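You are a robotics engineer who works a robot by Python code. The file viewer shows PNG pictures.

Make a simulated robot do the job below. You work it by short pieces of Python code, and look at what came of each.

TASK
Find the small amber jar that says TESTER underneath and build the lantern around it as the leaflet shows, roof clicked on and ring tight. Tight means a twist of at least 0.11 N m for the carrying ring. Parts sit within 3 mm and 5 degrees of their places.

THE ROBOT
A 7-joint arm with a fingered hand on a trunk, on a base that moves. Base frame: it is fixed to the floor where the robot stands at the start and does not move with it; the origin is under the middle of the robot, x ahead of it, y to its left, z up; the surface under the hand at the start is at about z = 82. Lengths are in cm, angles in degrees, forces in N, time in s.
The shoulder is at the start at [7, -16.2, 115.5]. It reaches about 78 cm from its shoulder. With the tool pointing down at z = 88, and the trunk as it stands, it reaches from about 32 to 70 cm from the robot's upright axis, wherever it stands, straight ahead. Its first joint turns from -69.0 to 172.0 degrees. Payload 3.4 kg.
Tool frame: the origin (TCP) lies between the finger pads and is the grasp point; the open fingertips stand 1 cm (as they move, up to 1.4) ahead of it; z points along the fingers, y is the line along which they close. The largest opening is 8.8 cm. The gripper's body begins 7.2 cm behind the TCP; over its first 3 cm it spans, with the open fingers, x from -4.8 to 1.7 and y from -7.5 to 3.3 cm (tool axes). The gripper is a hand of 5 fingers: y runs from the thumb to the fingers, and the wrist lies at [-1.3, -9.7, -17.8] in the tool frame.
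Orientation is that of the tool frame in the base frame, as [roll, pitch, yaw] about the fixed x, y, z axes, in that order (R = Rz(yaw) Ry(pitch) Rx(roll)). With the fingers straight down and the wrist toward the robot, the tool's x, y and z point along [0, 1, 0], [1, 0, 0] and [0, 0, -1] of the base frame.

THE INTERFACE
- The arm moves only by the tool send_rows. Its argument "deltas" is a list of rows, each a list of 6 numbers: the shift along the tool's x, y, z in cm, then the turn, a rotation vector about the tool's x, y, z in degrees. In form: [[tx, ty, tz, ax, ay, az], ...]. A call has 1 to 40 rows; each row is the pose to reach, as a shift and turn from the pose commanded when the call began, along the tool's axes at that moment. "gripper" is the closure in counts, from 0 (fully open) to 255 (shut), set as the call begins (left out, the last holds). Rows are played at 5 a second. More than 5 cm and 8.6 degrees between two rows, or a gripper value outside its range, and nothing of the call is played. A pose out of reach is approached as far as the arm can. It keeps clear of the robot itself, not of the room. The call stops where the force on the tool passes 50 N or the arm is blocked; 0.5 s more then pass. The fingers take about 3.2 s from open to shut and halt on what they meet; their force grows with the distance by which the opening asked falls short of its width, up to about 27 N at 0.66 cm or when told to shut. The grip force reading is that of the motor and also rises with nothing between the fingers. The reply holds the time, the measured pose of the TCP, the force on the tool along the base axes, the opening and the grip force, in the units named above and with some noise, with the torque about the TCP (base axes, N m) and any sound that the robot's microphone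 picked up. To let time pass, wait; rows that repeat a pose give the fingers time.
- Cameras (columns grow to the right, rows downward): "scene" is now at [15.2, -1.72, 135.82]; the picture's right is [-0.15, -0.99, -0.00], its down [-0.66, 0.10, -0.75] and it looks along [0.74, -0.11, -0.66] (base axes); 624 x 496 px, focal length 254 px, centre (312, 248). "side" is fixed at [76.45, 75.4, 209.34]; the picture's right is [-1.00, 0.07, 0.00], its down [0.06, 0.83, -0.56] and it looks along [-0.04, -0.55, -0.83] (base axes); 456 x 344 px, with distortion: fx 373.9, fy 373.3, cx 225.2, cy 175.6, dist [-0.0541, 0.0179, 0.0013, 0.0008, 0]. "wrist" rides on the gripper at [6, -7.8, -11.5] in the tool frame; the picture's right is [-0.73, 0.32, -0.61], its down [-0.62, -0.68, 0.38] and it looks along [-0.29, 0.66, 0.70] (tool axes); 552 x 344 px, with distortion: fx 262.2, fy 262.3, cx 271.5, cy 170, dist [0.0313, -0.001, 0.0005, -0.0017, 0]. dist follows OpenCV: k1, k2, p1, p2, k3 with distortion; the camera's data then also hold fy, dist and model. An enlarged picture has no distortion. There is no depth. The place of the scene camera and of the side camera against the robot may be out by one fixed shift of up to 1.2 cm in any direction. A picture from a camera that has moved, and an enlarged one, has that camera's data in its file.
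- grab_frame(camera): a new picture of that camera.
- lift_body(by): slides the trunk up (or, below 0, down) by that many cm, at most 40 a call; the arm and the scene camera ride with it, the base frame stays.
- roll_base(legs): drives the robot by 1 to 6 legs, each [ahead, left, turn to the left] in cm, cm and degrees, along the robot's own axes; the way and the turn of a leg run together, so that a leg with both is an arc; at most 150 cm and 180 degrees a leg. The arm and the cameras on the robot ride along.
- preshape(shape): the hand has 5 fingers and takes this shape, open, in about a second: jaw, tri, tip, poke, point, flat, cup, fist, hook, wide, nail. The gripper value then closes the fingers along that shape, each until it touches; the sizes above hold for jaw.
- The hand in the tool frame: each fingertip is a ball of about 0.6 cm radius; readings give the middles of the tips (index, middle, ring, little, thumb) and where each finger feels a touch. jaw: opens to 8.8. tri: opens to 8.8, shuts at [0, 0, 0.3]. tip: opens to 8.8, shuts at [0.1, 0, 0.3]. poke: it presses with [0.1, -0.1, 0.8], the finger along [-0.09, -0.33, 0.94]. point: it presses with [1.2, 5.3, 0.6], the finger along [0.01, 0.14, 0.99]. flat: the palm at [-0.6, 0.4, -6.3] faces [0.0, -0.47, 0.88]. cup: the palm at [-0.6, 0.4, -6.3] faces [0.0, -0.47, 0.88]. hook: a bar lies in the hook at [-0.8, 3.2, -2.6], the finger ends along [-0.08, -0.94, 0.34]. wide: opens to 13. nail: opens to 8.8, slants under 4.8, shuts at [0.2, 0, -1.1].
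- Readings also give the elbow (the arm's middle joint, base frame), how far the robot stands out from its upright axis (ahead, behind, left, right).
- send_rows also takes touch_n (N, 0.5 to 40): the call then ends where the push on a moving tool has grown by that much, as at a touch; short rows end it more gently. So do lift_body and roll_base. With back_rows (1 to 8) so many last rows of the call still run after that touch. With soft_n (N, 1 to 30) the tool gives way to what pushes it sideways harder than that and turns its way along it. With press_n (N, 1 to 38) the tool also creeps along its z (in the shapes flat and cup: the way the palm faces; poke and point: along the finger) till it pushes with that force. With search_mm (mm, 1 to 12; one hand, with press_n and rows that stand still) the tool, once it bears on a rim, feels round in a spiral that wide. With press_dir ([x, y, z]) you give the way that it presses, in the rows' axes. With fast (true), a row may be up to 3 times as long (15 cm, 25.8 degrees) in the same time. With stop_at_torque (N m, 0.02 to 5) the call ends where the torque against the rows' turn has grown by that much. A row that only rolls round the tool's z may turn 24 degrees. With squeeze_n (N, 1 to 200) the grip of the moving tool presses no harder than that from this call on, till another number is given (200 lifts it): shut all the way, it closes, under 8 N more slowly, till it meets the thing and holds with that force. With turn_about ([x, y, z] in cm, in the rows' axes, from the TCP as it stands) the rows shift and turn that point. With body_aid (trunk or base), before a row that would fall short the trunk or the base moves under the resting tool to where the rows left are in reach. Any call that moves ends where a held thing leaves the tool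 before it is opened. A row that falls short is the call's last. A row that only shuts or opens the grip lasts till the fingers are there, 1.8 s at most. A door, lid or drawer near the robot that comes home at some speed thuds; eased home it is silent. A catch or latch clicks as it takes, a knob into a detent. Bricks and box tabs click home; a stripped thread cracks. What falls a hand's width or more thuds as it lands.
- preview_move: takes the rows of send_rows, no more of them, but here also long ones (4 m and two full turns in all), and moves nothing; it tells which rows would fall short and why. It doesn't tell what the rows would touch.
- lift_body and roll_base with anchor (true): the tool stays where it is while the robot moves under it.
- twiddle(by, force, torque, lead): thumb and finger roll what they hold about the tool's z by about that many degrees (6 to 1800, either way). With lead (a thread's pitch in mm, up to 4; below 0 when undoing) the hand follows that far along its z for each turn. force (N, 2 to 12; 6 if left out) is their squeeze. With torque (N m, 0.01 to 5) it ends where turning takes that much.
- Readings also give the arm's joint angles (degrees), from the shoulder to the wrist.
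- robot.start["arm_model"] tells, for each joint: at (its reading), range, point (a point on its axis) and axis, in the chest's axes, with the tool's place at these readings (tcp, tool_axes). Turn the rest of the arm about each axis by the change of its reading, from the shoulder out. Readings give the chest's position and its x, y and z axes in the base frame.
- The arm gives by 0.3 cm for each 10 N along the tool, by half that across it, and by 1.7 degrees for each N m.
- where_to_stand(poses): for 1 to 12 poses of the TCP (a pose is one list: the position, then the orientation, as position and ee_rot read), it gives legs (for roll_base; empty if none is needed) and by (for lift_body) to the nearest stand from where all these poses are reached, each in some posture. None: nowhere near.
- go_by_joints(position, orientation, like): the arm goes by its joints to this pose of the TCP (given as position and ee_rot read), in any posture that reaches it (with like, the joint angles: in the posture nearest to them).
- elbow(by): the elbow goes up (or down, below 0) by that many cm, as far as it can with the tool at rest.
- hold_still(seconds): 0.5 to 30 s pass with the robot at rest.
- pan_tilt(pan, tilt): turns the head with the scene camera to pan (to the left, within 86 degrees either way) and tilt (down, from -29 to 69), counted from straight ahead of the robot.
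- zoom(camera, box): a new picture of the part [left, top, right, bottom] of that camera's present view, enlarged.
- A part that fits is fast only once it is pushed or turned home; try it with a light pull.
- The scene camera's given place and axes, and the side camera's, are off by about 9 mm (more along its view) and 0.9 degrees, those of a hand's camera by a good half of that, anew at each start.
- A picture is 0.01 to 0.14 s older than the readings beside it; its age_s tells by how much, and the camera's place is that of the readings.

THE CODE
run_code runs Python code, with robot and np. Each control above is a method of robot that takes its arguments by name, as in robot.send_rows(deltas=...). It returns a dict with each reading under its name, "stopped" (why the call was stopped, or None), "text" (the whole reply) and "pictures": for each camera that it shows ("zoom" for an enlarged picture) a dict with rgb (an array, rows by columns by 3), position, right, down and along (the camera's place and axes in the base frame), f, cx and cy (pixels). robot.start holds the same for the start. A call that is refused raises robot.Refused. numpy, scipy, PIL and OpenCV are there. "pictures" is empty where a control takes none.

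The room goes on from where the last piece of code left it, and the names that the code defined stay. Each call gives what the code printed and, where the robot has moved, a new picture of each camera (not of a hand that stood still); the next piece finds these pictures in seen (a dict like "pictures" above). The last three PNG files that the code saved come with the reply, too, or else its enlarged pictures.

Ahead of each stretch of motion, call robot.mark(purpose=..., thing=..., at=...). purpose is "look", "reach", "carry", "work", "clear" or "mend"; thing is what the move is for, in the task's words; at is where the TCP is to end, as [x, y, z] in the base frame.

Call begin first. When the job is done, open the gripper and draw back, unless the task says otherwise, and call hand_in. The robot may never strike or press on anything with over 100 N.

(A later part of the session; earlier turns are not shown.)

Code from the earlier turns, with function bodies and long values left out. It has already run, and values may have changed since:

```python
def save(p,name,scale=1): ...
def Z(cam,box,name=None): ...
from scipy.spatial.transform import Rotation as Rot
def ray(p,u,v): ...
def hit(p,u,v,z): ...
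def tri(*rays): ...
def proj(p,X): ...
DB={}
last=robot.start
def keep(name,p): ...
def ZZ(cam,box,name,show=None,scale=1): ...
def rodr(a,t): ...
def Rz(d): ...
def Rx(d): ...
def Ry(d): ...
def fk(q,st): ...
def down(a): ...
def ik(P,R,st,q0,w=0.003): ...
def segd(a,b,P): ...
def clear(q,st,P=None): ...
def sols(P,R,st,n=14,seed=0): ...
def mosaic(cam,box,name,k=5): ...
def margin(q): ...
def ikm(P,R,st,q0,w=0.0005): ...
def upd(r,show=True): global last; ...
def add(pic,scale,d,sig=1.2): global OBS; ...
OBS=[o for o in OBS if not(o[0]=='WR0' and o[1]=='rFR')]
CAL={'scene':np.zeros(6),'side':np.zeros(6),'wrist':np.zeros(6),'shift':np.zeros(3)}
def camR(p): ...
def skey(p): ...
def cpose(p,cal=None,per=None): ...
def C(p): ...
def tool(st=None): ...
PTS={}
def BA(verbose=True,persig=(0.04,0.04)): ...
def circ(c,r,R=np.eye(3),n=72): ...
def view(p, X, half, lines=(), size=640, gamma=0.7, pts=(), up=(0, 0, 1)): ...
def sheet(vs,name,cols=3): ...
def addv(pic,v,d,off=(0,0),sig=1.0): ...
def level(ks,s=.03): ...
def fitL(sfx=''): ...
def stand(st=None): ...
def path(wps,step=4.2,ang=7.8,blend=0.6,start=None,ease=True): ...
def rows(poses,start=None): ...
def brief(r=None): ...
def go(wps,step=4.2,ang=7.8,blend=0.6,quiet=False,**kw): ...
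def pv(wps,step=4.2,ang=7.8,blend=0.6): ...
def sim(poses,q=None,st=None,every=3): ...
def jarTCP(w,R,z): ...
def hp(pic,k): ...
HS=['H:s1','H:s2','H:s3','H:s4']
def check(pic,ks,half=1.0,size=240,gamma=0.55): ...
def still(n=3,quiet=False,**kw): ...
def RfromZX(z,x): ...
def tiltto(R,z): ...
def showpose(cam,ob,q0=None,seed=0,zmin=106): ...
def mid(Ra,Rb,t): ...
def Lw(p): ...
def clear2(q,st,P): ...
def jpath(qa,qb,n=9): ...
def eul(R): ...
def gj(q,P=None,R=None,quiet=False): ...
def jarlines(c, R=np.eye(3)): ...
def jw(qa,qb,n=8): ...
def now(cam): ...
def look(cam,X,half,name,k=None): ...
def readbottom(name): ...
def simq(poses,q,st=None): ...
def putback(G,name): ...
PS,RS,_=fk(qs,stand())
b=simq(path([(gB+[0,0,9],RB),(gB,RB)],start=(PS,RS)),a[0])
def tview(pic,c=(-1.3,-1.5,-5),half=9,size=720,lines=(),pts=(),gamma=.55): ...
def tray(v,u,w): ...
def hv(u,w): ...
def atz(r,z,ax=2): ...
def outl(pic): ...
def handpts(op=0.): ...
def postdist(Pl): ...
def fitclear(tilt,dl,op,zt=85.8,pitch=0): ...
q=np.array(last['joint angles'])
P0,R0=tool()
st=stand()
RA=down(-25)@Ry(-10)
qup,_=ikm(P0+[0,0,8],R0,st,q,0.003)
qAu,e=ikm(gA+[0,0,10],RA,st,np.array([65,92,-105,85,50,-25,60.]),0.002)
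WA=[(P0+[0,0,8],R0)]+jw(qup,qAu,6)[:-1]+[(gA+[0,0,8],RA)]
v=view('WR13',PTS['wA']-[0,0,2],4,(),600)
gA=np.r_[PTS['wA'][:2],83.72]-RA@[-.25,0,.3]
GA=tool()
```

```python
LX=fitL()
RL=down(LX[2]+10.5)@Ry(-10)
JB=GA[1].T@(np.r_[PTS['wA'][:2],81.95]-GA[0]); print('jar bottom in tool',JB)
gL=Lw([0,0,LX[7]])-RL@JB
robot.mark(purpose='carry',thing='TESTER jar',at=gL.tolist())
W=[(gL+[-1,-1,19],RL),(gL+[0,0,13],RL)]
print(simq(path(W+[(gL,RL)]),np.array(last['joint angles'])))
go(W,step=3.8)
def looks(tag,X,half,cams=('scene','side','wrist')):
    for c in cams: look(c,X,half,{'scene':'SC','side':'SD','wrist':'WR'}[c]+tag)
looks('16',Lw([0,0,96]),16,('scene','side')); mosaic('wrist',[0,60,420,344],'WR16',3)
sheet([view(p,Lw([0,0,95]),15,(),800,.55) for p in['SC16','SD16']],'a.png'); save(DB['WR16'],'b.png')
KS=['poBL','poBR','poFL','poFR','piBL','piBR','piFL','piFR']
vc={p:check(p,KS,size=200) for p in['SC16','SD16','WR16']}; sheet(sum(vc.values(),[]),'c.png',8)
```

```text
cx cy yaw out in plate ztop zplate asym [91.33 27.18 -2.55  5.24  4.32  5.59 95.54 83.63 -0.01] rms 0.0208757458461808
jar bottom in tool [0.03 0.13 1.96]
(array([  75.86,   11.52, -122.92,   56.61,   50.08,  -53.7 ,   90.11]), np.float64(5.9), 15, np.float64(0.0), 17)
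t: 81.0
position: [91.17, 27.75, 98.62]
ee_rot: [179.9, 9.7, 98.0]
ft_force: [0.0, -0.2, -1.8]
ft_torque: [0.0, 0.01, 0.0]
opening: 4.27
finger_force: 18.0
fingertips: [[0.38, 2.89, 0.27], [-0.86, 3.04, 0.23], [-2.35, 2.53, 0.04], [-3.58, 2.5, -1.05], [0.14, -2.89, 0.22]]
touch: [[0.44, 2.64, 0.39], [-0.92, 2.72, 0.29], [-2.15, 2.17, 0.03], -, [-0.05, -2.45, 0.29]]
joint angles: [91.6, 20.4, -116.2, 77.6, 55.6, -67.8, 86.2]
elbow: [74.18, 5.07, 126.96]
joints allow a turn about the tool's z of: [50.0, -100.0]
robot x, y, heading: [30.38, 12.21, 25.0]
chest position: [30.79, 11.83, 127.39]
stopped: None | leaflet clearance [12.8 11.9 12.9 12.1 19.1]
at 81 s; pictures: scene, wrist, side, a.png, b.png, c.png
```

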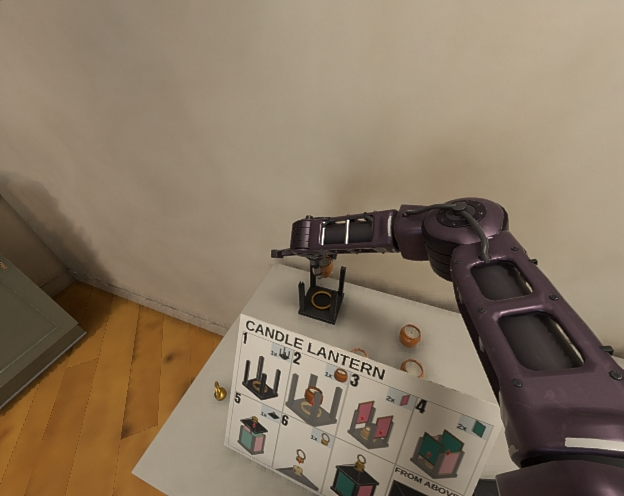

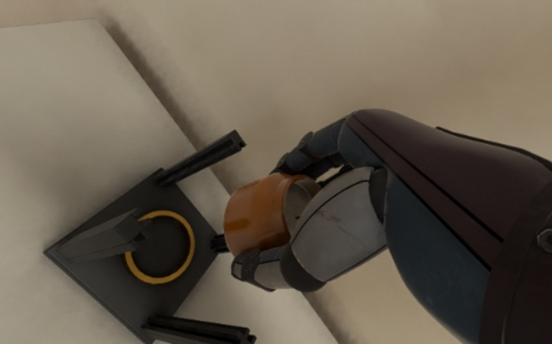

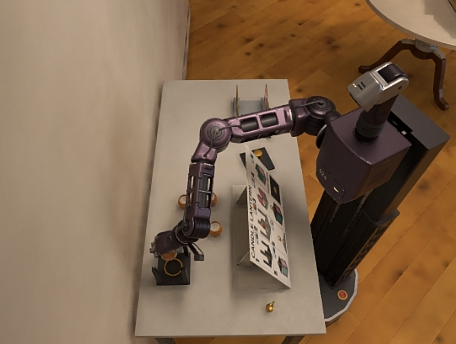

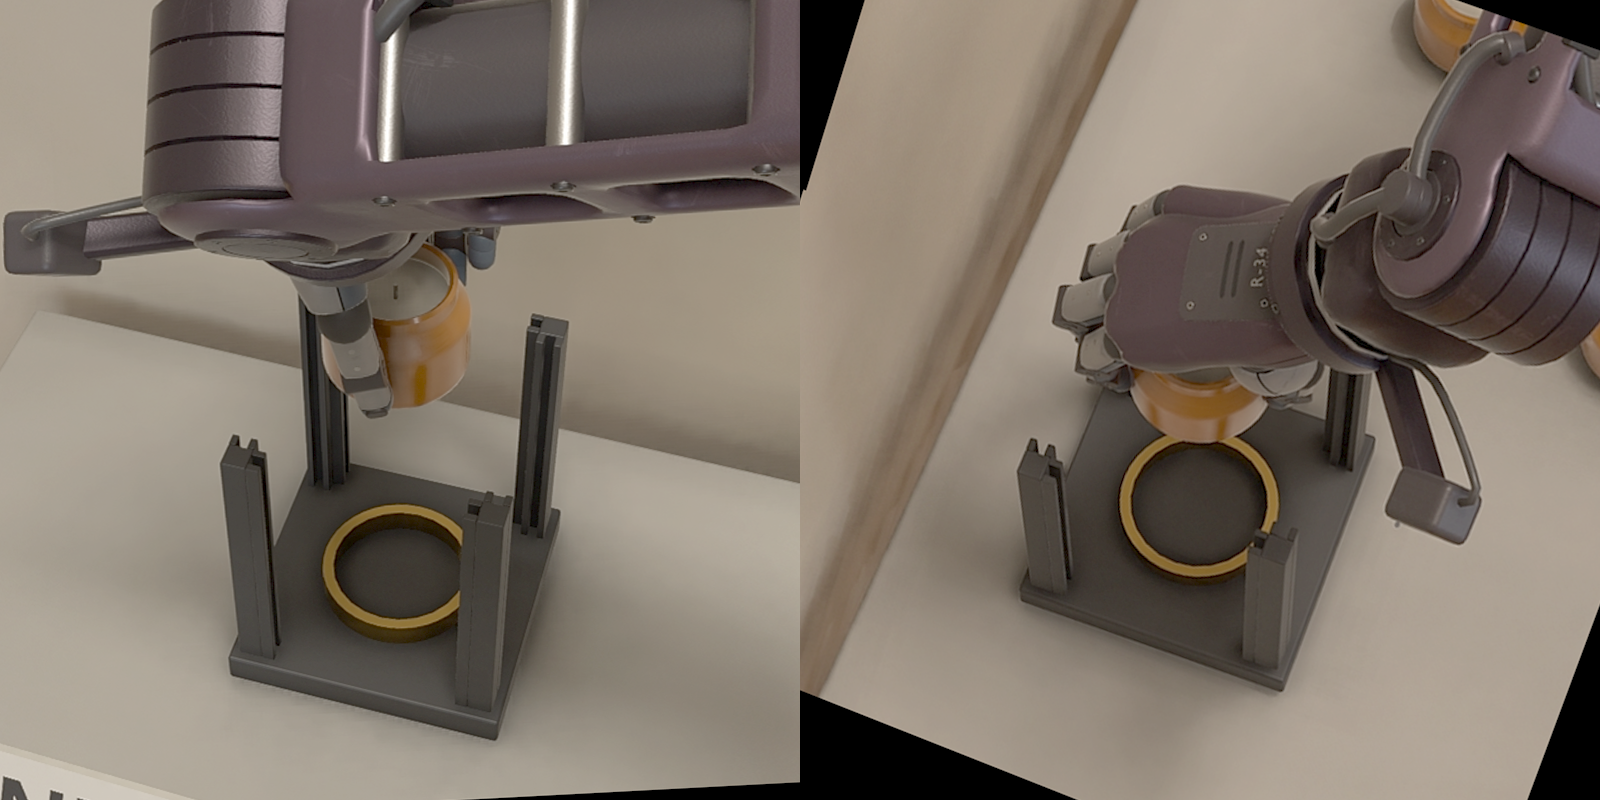

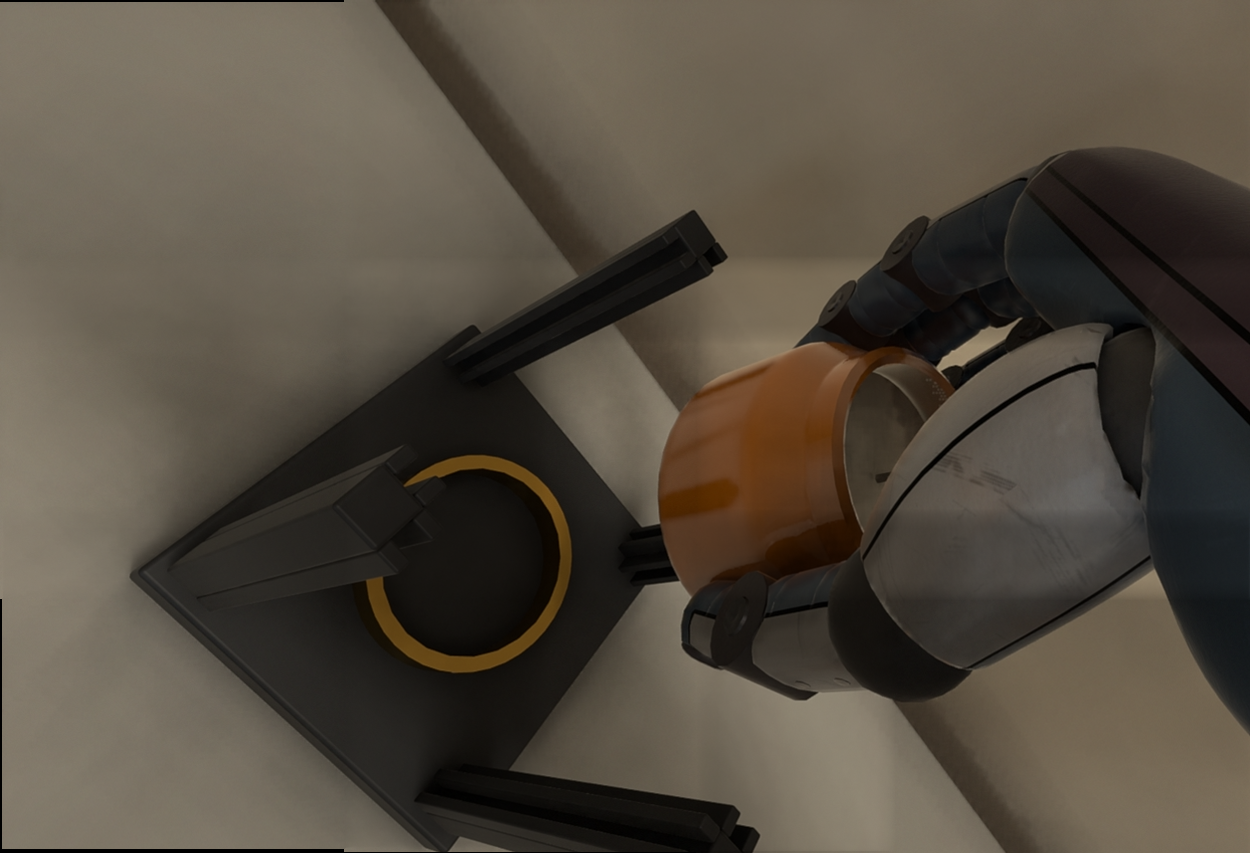

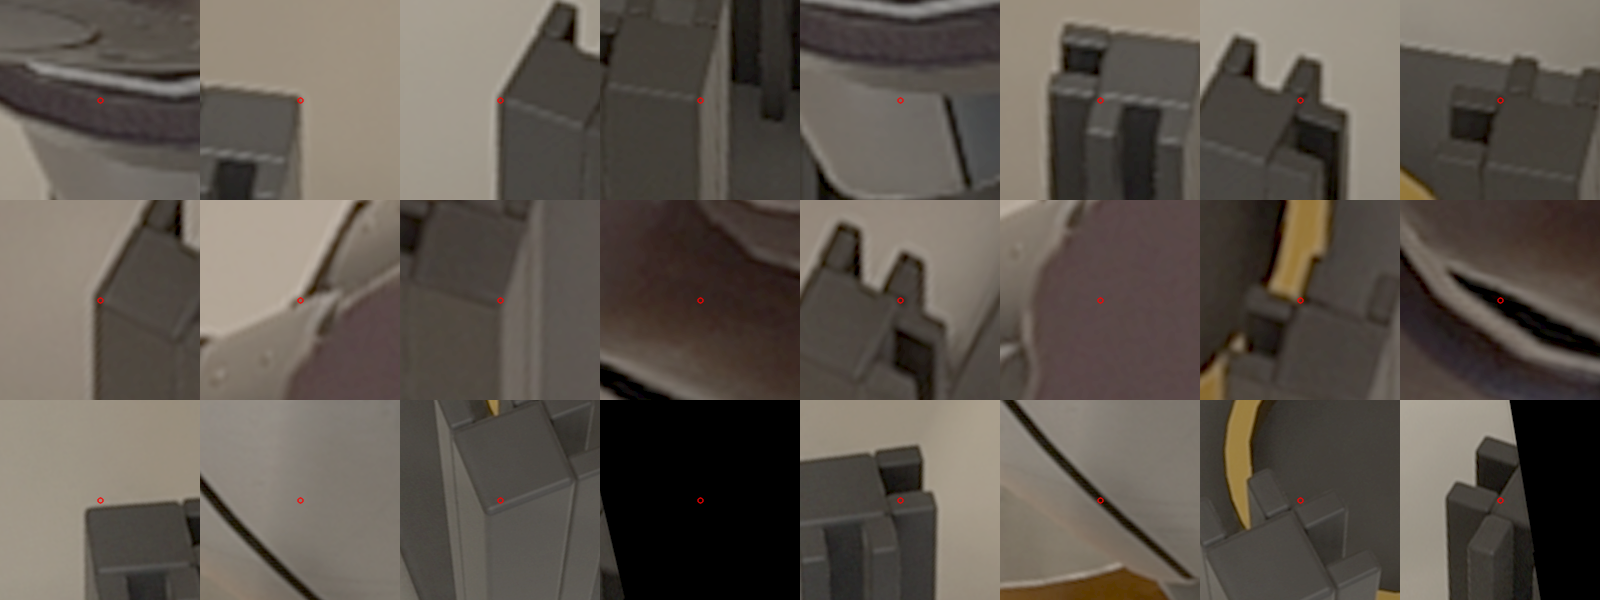

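```python
Ms=[]
for k,p in DB.items():
    if p.get('cam')=='wrist' and k[:2]=='WR':
        P,R=tool(p['state']); Ms.append(np.r_[R.T@(p['position']-P),np.degrees(Rot.from_matrix(R.T@camR(p)).as_rotvec())]); 
Ms=np.array(Ms); print(Ms.mean(0),Ms.std(0))
MP=Ms.mean(0)[:3]; MR=Rot.from_rotvec(np.radians(Ms.mean(0)[3:])).as_matrix()
vw=check('WR16',['poBL','poFL','piBL','piFL','piFR','lFL','lBL'],1.2,300,.45); sheet(vw,'a.png',4)
P,R=tool(); 
RJar=R@GA[1].T
def jarl(b,Rj): return [circ(b+Rj@[0,0,h],r,Rj) for h,r in [(.85,2.7),(3.35,2.7),(4.75,2.2)]]
b=P+R@JB
sheet([view(p,b+[0,0,2.4],4,jarl(b,RJar),600,.55,[b+RJar@[0,0,4.45]]) for p in['SC16','SD16','WR16']],'b.png')
vh=view('SD16',hp('SD16','H:s1')/2+hp('SD16','H:s4')/2,4,(),500,0.5,[hp('SD16',k) for k in HS]); sheet([vh],'c.png')
```

```text
[  6.02  -7.79 -11.39 -39.33  45.62 136.13] [0.07 0.11 0.06 0.08 0.09 0.08]
Traceback (most recent call last):
  File "code47", line 8, in <module>
    vw=check('WR16',['poBL','poFL','piBL','piFL','piFR','lFL','lBL'],1.2,300,.45); sheet(vw,'a.png',4)
  File "code17", line 14, in check
    return [view(pic,hp(pic,k) if k[1]==':' else PTS[k],half,(),size,gamma,[hp(pic,k) if k[1]==':' else PTS[k]]) for k in ks]
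                                                 ~~~^^^
KeyError: 'lBL'
at 81 s; pictures: none, as the robot has not moved
```

```python
for k,m in zip([k for k,p in DB.items() if p.get('cam')=='wrist' and k[:2]=='WR'],Ms): print(k,DB[k]['state']['t'],m-Ms.mean(0))
vw=check('WR16',['poBL','poFL','piBL','piFL','piFR','lFL'],1.2,300,.45); sheet(vw,'a.png',3)
P,R=tool(); 
RJar=R@GA[1].T
def jarl(b,Rj): return [circ(b+Rj@[0,0,h],r,Rj) for h,r in [(.85,2.7),(3.35,2.7),(4.75,2.2)]]
b=P+R@JB
sheet([view(p,b+[0,0,2.4],4,jarl(b,RJar),600,.55,[b+RJar@[0,0,4.45]]) for p in['SC16','SD16','WR16']],'b.png')
vh=view('SD16',hp('SD16','H:s1')/2+hp('SD16','H:s4')/2,4,(),500,0.5,[hp('SD16',k) for k in HS]); sheet([vh],'c.png')
```

```text
WR0 0.0 [-0.06 -0.06 -0.   -0.17  0.07 -0.09]
WR1 4.1 [-0.07 -0.    0.05  0.06 -0.11  0.09]
WR2 7.9 [-0.05  0.06 -0.1   0.12  0.07  0.13]
WR3 11.8 [ 0.13  0.04 -0.01  0.02  0.11  0.04]
WR4 13.6 [-0.    0.16  0.02 -0.06  0.07 -0.09]
WR5 16.7 [ 0.06  0.11  0.06 -0.07 -0.18  0.08]
WR6 17.8 [ 0.05  0.12  0.06  0.01 -0.18  0.13]
WR7 20.8 [-0.09 -0.07  0.08  0.13  0.07 -0.03]
WR8 22.1 [-0.02  0.04 -0.06  0.06  0.03 -0.  ]
WR9 23.9 [-0.01  0.15 -0.01 -0.08 -0.04  0.04]
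WR11 40.8 [ 0.09 -0.12  0.05 -0.01  0.06 -0.04]
WR12 55.0 [-0.09  0.03  0.1  -0.09 -0.   -0.14]
WR13 68.9 [ 0.1  -0.27 -0.13 -0.03 -0.05 -0.09]
WR14 72.5 [-0.06 -0.07 -0.02  0.01  0.06 -0.03]
WR15 73.9 [-0.05 -0.03 -0.    0.11 -0.01  0.05]
WR16 81.0 [ 0.07 -0.09 -0.07 -0.03  0.03 -0.05]
at 81 s; pictures: a.png, b.png, c.png
```

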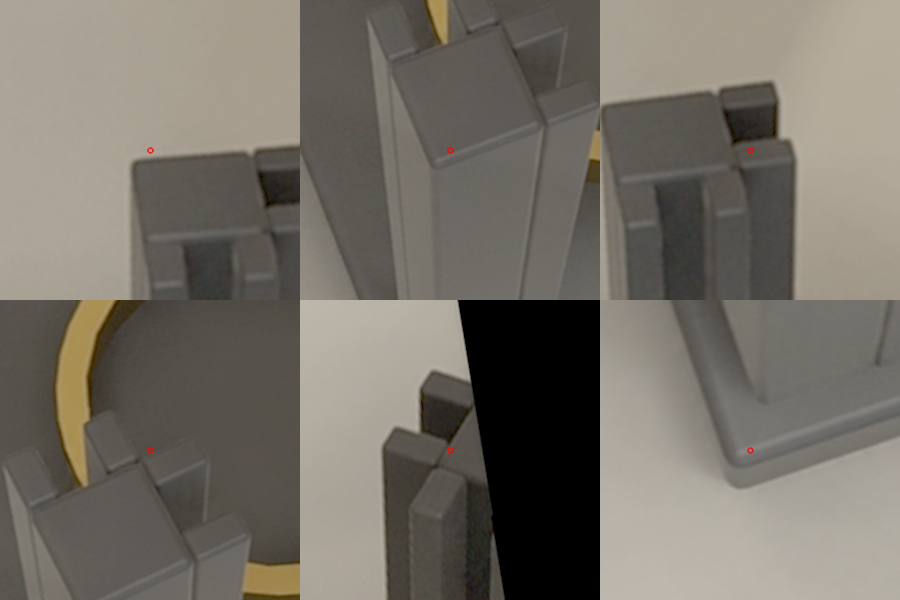

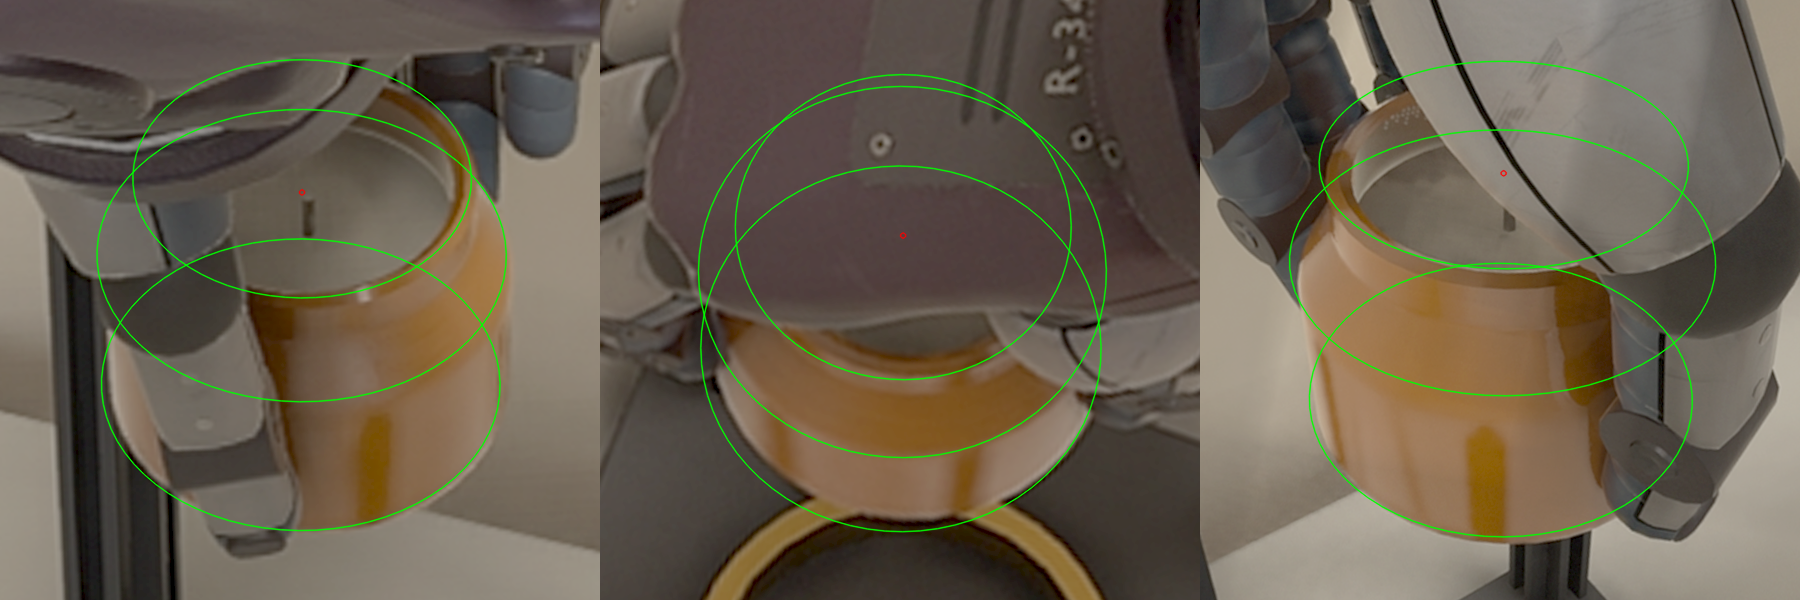

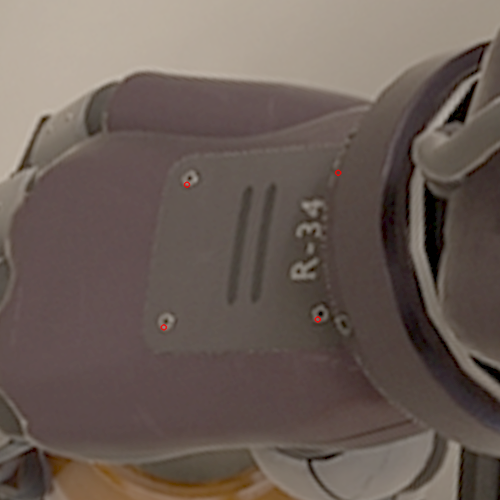

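```python
add('SD4',2,{'H:s1':(480,153),'H:s2':(364,188),'H:s3':(438,5),'H:s4':(321,39)}); add('SC4',1.5,{'H:s1':(521,76)})
addv('SD16',vh,{'H:s1':(166,322),'H:s2':(190,179),'H:s3':(321,314)},sig=.6)
for i,(k,uv) in enumerate([('poBL',(134,160)),('poFL',(434,166)),('piBL',(736,165)),('piFL',(141,460)),('piFR',(440,467)),('lFL',(737,466))]): addv('WR16',vw[i],{k:uv},(300*(i%3),300*(i//3)),1.3)
def tool_reading(st):
    return np.array(st['position'],float),Rot.from_euler('xyz',st['ee_rot'],degrees=True).as_matrix()
WT={}
def tool_cam(st):
    t=round(st['t'],1)
    if t not in WT:
        for k,p in DB.items():
            if p.get('cam')=='wrist' and round(p['state']['t'],1)==t:
                R=camR(p)@MR.T; WT[t]=(p['position']-R@MP,R); break
        else: return tool_reading(st)
    return WT[t]
for nm,fn in (('reading',tool_reading),('camera',tool_cam)):
    print('-----',nm)
    def tool(st=None): return fn(last if st is None else st)
    BA(persig=(0.08,0.08))
```

```text
----- reading
scene [ 0.46  0.11  0.27  0.14 -0.5  -0.32] +- [0.42 0.39 0.43 0.09 0.08 0.07]
side [ 0.02 -0.91  0.69  0.18 -0.11  0.3 ] +- [0.08 0.09 0.1  0.04 0.04 0.03]
wrist [ 0.13 -0.01 -0.2   0.04  0.03 -0.08] +- [0.06 0.06 0.09 0.1  0.1  0.09]
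shift [-0.01 -0.31 -0.12] +- [0.41 0.42 0.41]
SC0 10 rms 0.47 [] [ 0.01 -0.    0.03 -0.   -0.03 -0.01]
SC1 18 rms 0.66 [('tBL', array([-2.5, -0.8]))] [-0.02 -0.   -0.05 -0.02 -0.04  0.01]
SC2 10 rms 0.3 [] [-0.06  0.03  0.04  0.01 -0.    0.01]
SC4 1 rms 0.12 [] [ 0.07 -0.02 -0.02  0.01  0.06 -0.01]
SD0 27 rms 0.51 [] None
SD16 3 rms 0.23 [] None
SD1h 4 rms 0.28 [] None
SD2h 4 rms 1.6 [] None
SD3h 4 rms 0.63 [] None
SD4 4 rms 2.13 [('H:s1', array([-1.9, -2.4])), ('H:s2', array([-1.9, -2.6])), ('H:s3', array([-2.1, -2.3]))] None
WR0 4 rms 0.22 [] [-0.04  0.02  0.   -0.01 -0.02 -0.01]
WR1 18 rms 0.54 [] [ 0.05 -0.03 -0.01  0.03 -0.01 -0.01]
WR13 1 rms 0.07 [] [-0.03 -0.   -0.01  0.   -0.01  0.  ]
WR16 6 rms 0.5 [] [ 0.06 -0.    0.02 -0.    0.05  0.02]
WR2 2 rms 0.12 [] [-0.02  0.02 -0.01 -0.01 -0.01  0.  ]
----- camera
scene [ 0.44  0.09  0.27  0.01 -0.6  -0.3 ] +- [0.42 0.39 0.43 0.09 0.08 0.07]
side [-0.17 -0.76  0.8   0.2   0.02  0.2 ] +- [0.08 0.1  0.1  0.04 0.04 0.03]
wrist [ 0.09  0.05 -0.26  0.14 -0.13 -0.05] +- [0.07 0.06 0.09 0.1  0.1  0.09]
shift [-0.   -0.3  -0.11] +- [0.41 0.42 0.41]
SC0 10 rms 0.49 [] [ 0.02 -0.01  0.02  0.02  0.01 -0.03]
SC1 18 rms 0.71 [('tBL', array([-2.8, -1.1]))] [-0.01  0.01 -0.03  0.   -0.02  0.03]
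SC2 10 rms 0.31 [] [-0.02 -0.02  0.02 -0.   -0.02 -0.01]
SC4 1 rms 0.05 [] [ 0.02  0.02 -0.01 -0.02  0.01  0.  ]
SD0 27 rms 0.52 [] None
SD16 3 rms 0.21 [] None
SD1h 4 rms 0.38 [] None
SD2h 4 rms 0.81 [] None
SD3h 4 rms 1.76 [('H:s2', array([ 2.3, -0.7])), ('H:s3', array([ 2.2, -1.2])), ('H:s4', array([ 2.5, -0.8]))] None
SD4 4 rms 0.51 [] None
WR0 4 rms 0.26 [] [-0.03  0.03  0.   -0.03 -0.01 -0.02]
WR1 18 rms 0.58 [] [ 0.1   0.    0.    0.03 -0.03 -0.01]
WR13 1 rms 0.18 [] [-0.06  0.03 -0.02 -0.01 -0.02  0.  ]
WR16 6 rms 0.53 [] [ 0.01 -0.01 -0.   -0.01  0.04  0.01]
WR2 2 rms 0.24 [] [ 0.   -0.07  0.01  0.02  0.01  0.01]
at 81 s; pictures: none, as the robot has not moved
```

```python
def tool(st=None): return tool_reading(last if st is None else st)
OBS=[(o[0],o[1],o[2],o[3],3.0 if o[1][:2]=='H:' else o[4]) for o in OBS]
BA(False,persig=(0.07,0.07)); LX=fitL(); print(CAL)
RL=down(LX[2]+10.5)@Ry(-10)
JB2=JB+RL.T@[-0.05,-0.1,0]
gL=Lw([0,0,LX[7]])-RL@JB2; print(gL)
go([(gL+[0,0,8],RL),(gL+[0,0,1.4],RL)],step=1.2,touch_n=3.5)
looks('17',Lw([0,0,90]),12,('scene','side')); mosaic('wrist',[100,40,420,344],'WR17',3)
P,R=tool(); RJar=R@GA[1].T; b=P+R@JB2
sheet([view(p,Lw([0,0,90]),11,(),800,.55) for p in['SC17','SD17']],'a.png')
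sheet([view(p,Lw([0,0,86]),4.5,jarl(b,RJar)[:1]+[(circ(Lw([0,0,84.7]),3.22),(0,255,255))],600,.55) for p in['SC17','SD17','WR17']],'b.png')
```

```text
cx cy yaw out in plate ztop zplate asym [91.39 27.24 -2.53  5.24  4.32  5.6  95.42 83.52 -0.01] rms 0.02169548720015504
{'scene': array([ 0.46,  0.11,  0.26,  0.12, -0.51, -0.32]), 'side': array([ 0.03, -0.75,  0.72,  0.25, -0.11,  0.3 ]), 'wrist': array([ 0.13, -0.  , -0.19,  0.03,  0.01, -0.1 ]), 'shift': array([-0.02, -0.31, -0.12])}
[91.28 27.63 85.46]
t: 86.3
position: [91.3, 27.64, 86.86]
ee_rot: [-180.0, 10.1, 98.1]
ft_force: [-1.0, 1.2, -1.4]
ft_torque: [-0.01, 0.01, -0.02]
opening: 4.25
finger_force: 18.0
fingertips: [[0.45, 2.89, 0.49], [-0.92, 3.13, 0.28], [-2.35, 2.53, 0.04], [-3.58, 2.5, -1.05], [0.05, -2.92, 0.36]]
touch: [[0.42, 2.63, 0.38], [-0.93, 2.69, 0.31], [-2.11, 2.2, -0.03], -, [-0.03, -2.54, 0.35]]
joint angles: [76.5, 14.0, -118.2, 60.9, 47.4, -57.8, 88.6]
elbow: [72.61, 7.84, 119.3]
joints allow a turn about the tool's z of: [40.0, -40.0]
robot x, y, heading: [30.38, 12.21, 25.0]
chest position: [30.67, 11.73, 127.56]
stopped: None | leaflet clearance [ 6.5  6.6 11.2 15.2 22.9]
at 86 s; pictures: scene, wrist, side, a.png, b.png
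```

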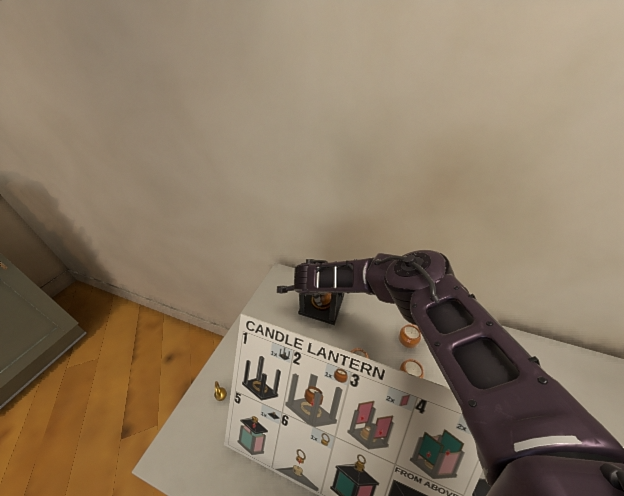

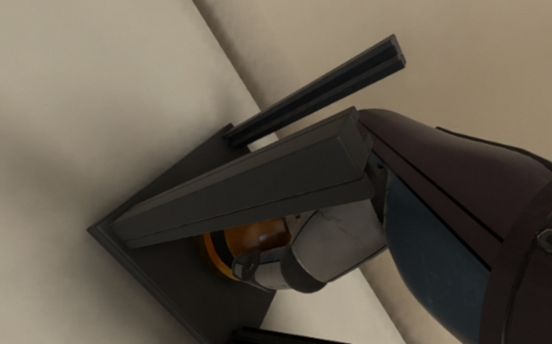

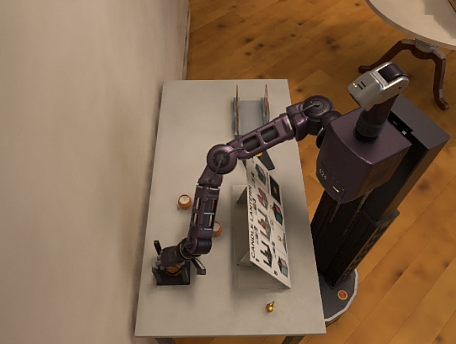

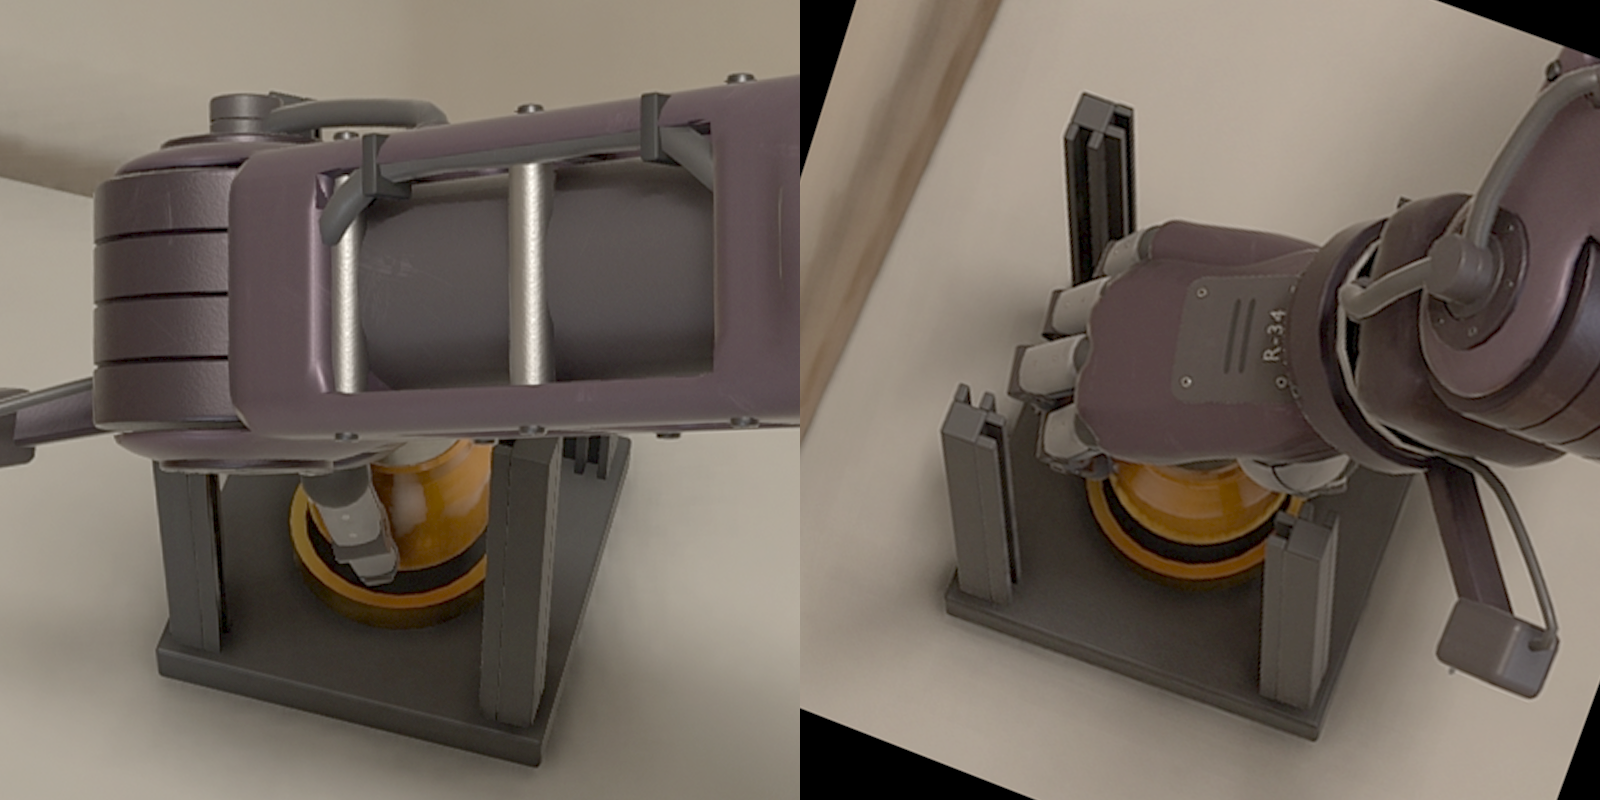

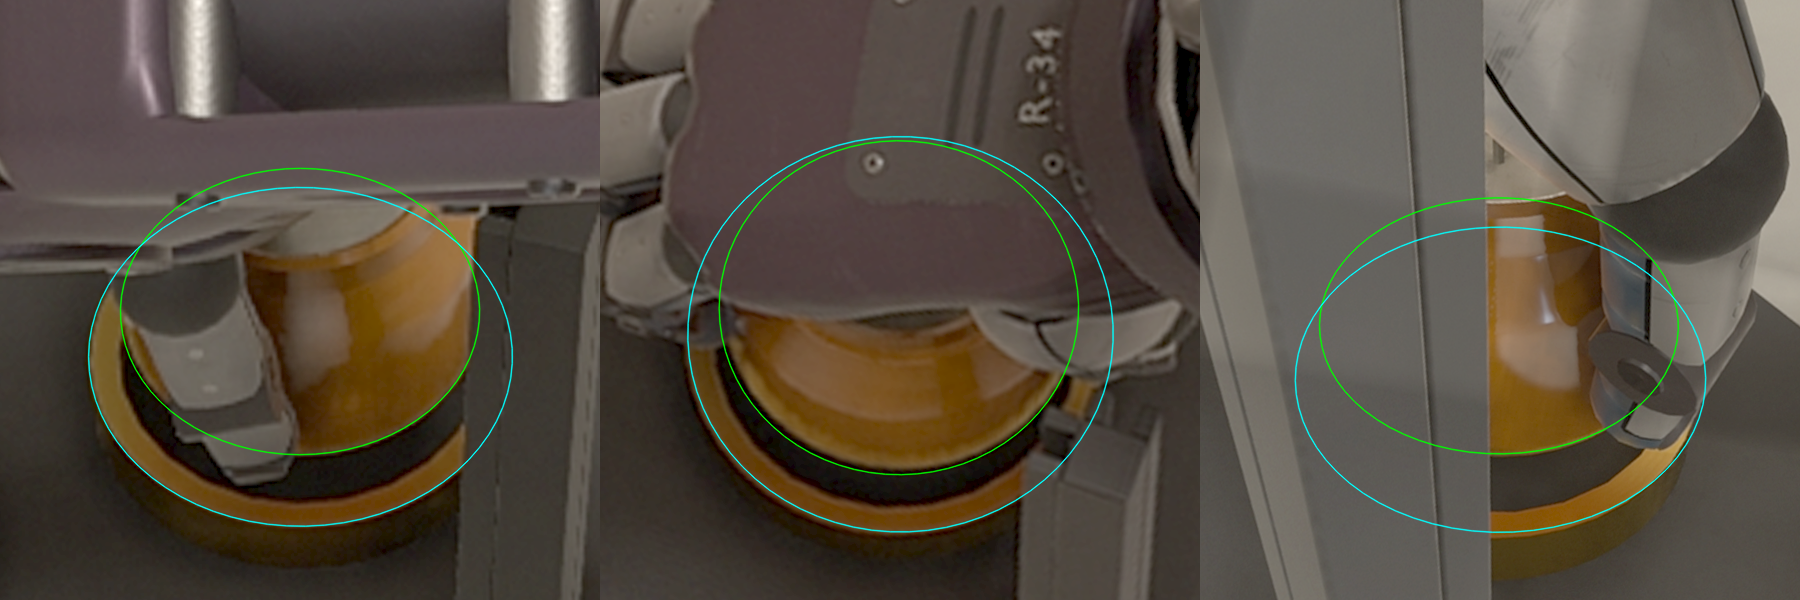

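```python
go([(gL+[0,0.05,-0.25],RL)],step=0.35,touch_n=4)
looks('18',Lw([0,0,86]),5,('scene','side'))
P,R=tool(); RJar=R@GA[1].T; b=P+R@JB2; print(b)
sheet([view(p,Lw([0,0,86]),4.5,[(circ(Lw([0,0,84.7]),3.22),(0,255,255))],600,.55) for p in['SC18','SD18']],'b.png')
```

```text
t: 88.5
position: [91.27, 27.58, 85.38]
ee_rot: [179.9, 10.1, 98.1]
ft_force: [-0.3, -0.2, -0.1]
ft_torque: [0.02, -0.03, 0.01]
opening: 4.25
finger_force: 17.7
fingertips: [[0.56, 2.93, 0.28], [-0.92, 3.13, 0.28], [-2.35, 2.63, 0.0], [-3.58, 2.5, -1.05], [0.11, -3.01, 0.28]]
touch: [[0.44, 2.67, 0.55], [-0.77, 2.68, 0.3], [-2.1, 2.13, 0.1], -, [0.12, -2.51, 0.27]]
joint angles: [74.1, 12.6, -117.9, 57.0, 46.6, -56.1, 88.1]
elbow: [71.9, 8.45, 117.95]
joints allow a turn about the tool's z of: [30.0, -40.0]
robot x, y, heading: [30.38, 12.21, 25.0]
chest position: [30.64, 11.71, 127.56]
stopped in row 7: the force on the tool changed by as much as was asked; the commanded pose now lies on the row's line, as far along as the tool got
stopped: stopped in row 7: the force on the tool changed by as much as was asked; the commanded pose now lies on the row's line, as far along as the tool got | leaflet clearance [ 5.3  5.6 11.6 16.  23.7]
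[91.39 27.19 83.44]
at 89 s; pictures: scene, wrist, side, b.png
```

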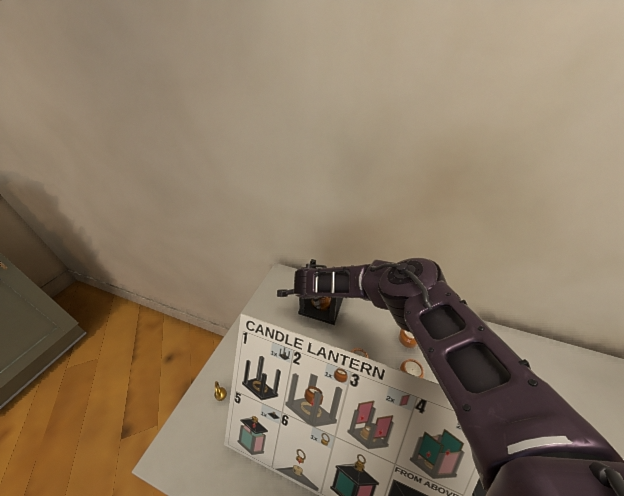

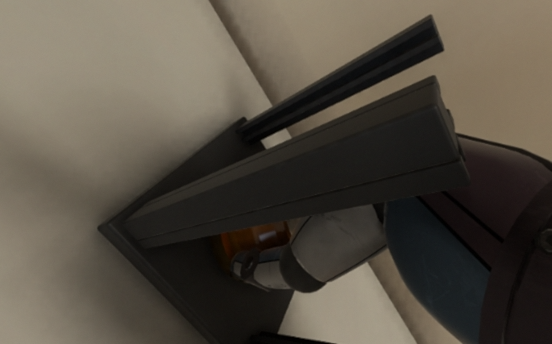

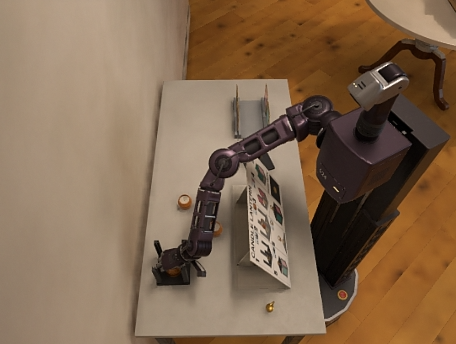

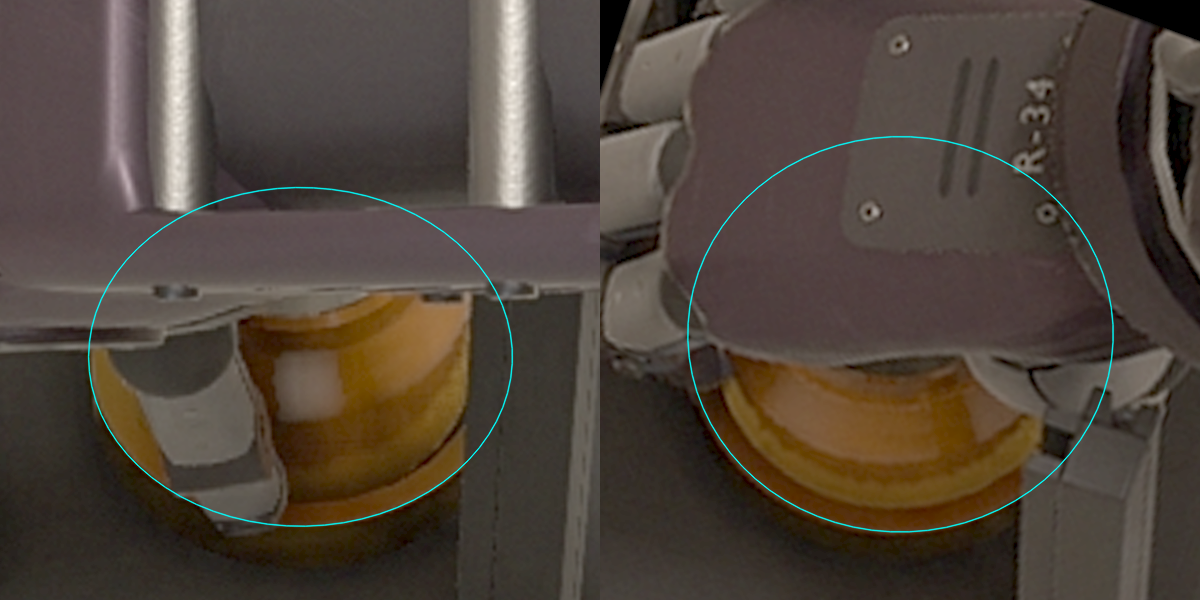

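```python
P0,R0=tool()
robot.mark(purpose='clear',thing='TESTER jar',at=(gL+[0,0,14]).tolist())
still(1,gripper=75,quiet=True); print(last['opening'],last['fingertips'],last.get('touch'))
go([(gL+[0,0,14],RL)],step=2.5)
looks('19',Lw([0,0,90]),12,('scene','side')); mosaic('wrist',[0,60,330,344],'WR19',3)
sheet([view(p,Lw([0,0,87]),7,jarl(Lw([0,0,LX[7]]),np.eye(3))[1:],600,.55,[PTS[k] for k in KS]) for p in['SC19','SD19','WR19']],'a.png')
PANE={'g1':[50.4,-36.3,93.7],'p1':[49.6,-46.6,93.7],'p2':[63.2,-36.5,93.7],'g2':[62.5,-47,93.7]}
PV={(k,p):view(p,np.array(c)-[0,0,0],6,(),450,.7) for p in('SC0','SD0','WR0') for k,c in PANE.items()}
sheet(list(PV.values()),'b.png',4)
```

```text
6.31 [[0.4, 3.71, 0.21], [-0.91, 3.67, 0.28], [-2.32, 3.66, 0.02], [-3.58, 3.81, -1.11], [-0.01, -3.78, 0.27]] None
t: 91.9
position: [91.28, 27.6, 99.62]
ee_rot: [179.9, 10.2, 98.1]
ft_force: [0.4, 0.1, -0.1]
ft_torque: [-0.01, 0.01, 0.01]
opening: 6.3
finger_force: 0.1
fingertips: [[0.4, 3.71, 0.21], [-0.91, 3.67, 0.28], [-2.32, 3.66, 0.02], [-3.58, 3.81, -1.11], [-0.01, -3.78, 0.27]]
joint angles: [90.6, 21.3, -112.9, 77.9, 54.5, -70.2, 84.1]
elbow: [74.26, 4.75, 126.89]
joints allow a turn about the tool's z of: [50.0, -100.0]
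robot x, y, heading: [30.38, 12.21, 25.0]
chest position: [30.73, 11.74, 127.71]
stopped: None | leaflet clearance [12.9 12.4 13.4 12.2 19. ]
at 92 s; pictures: scene, wrist, side, a.png, b.png
```

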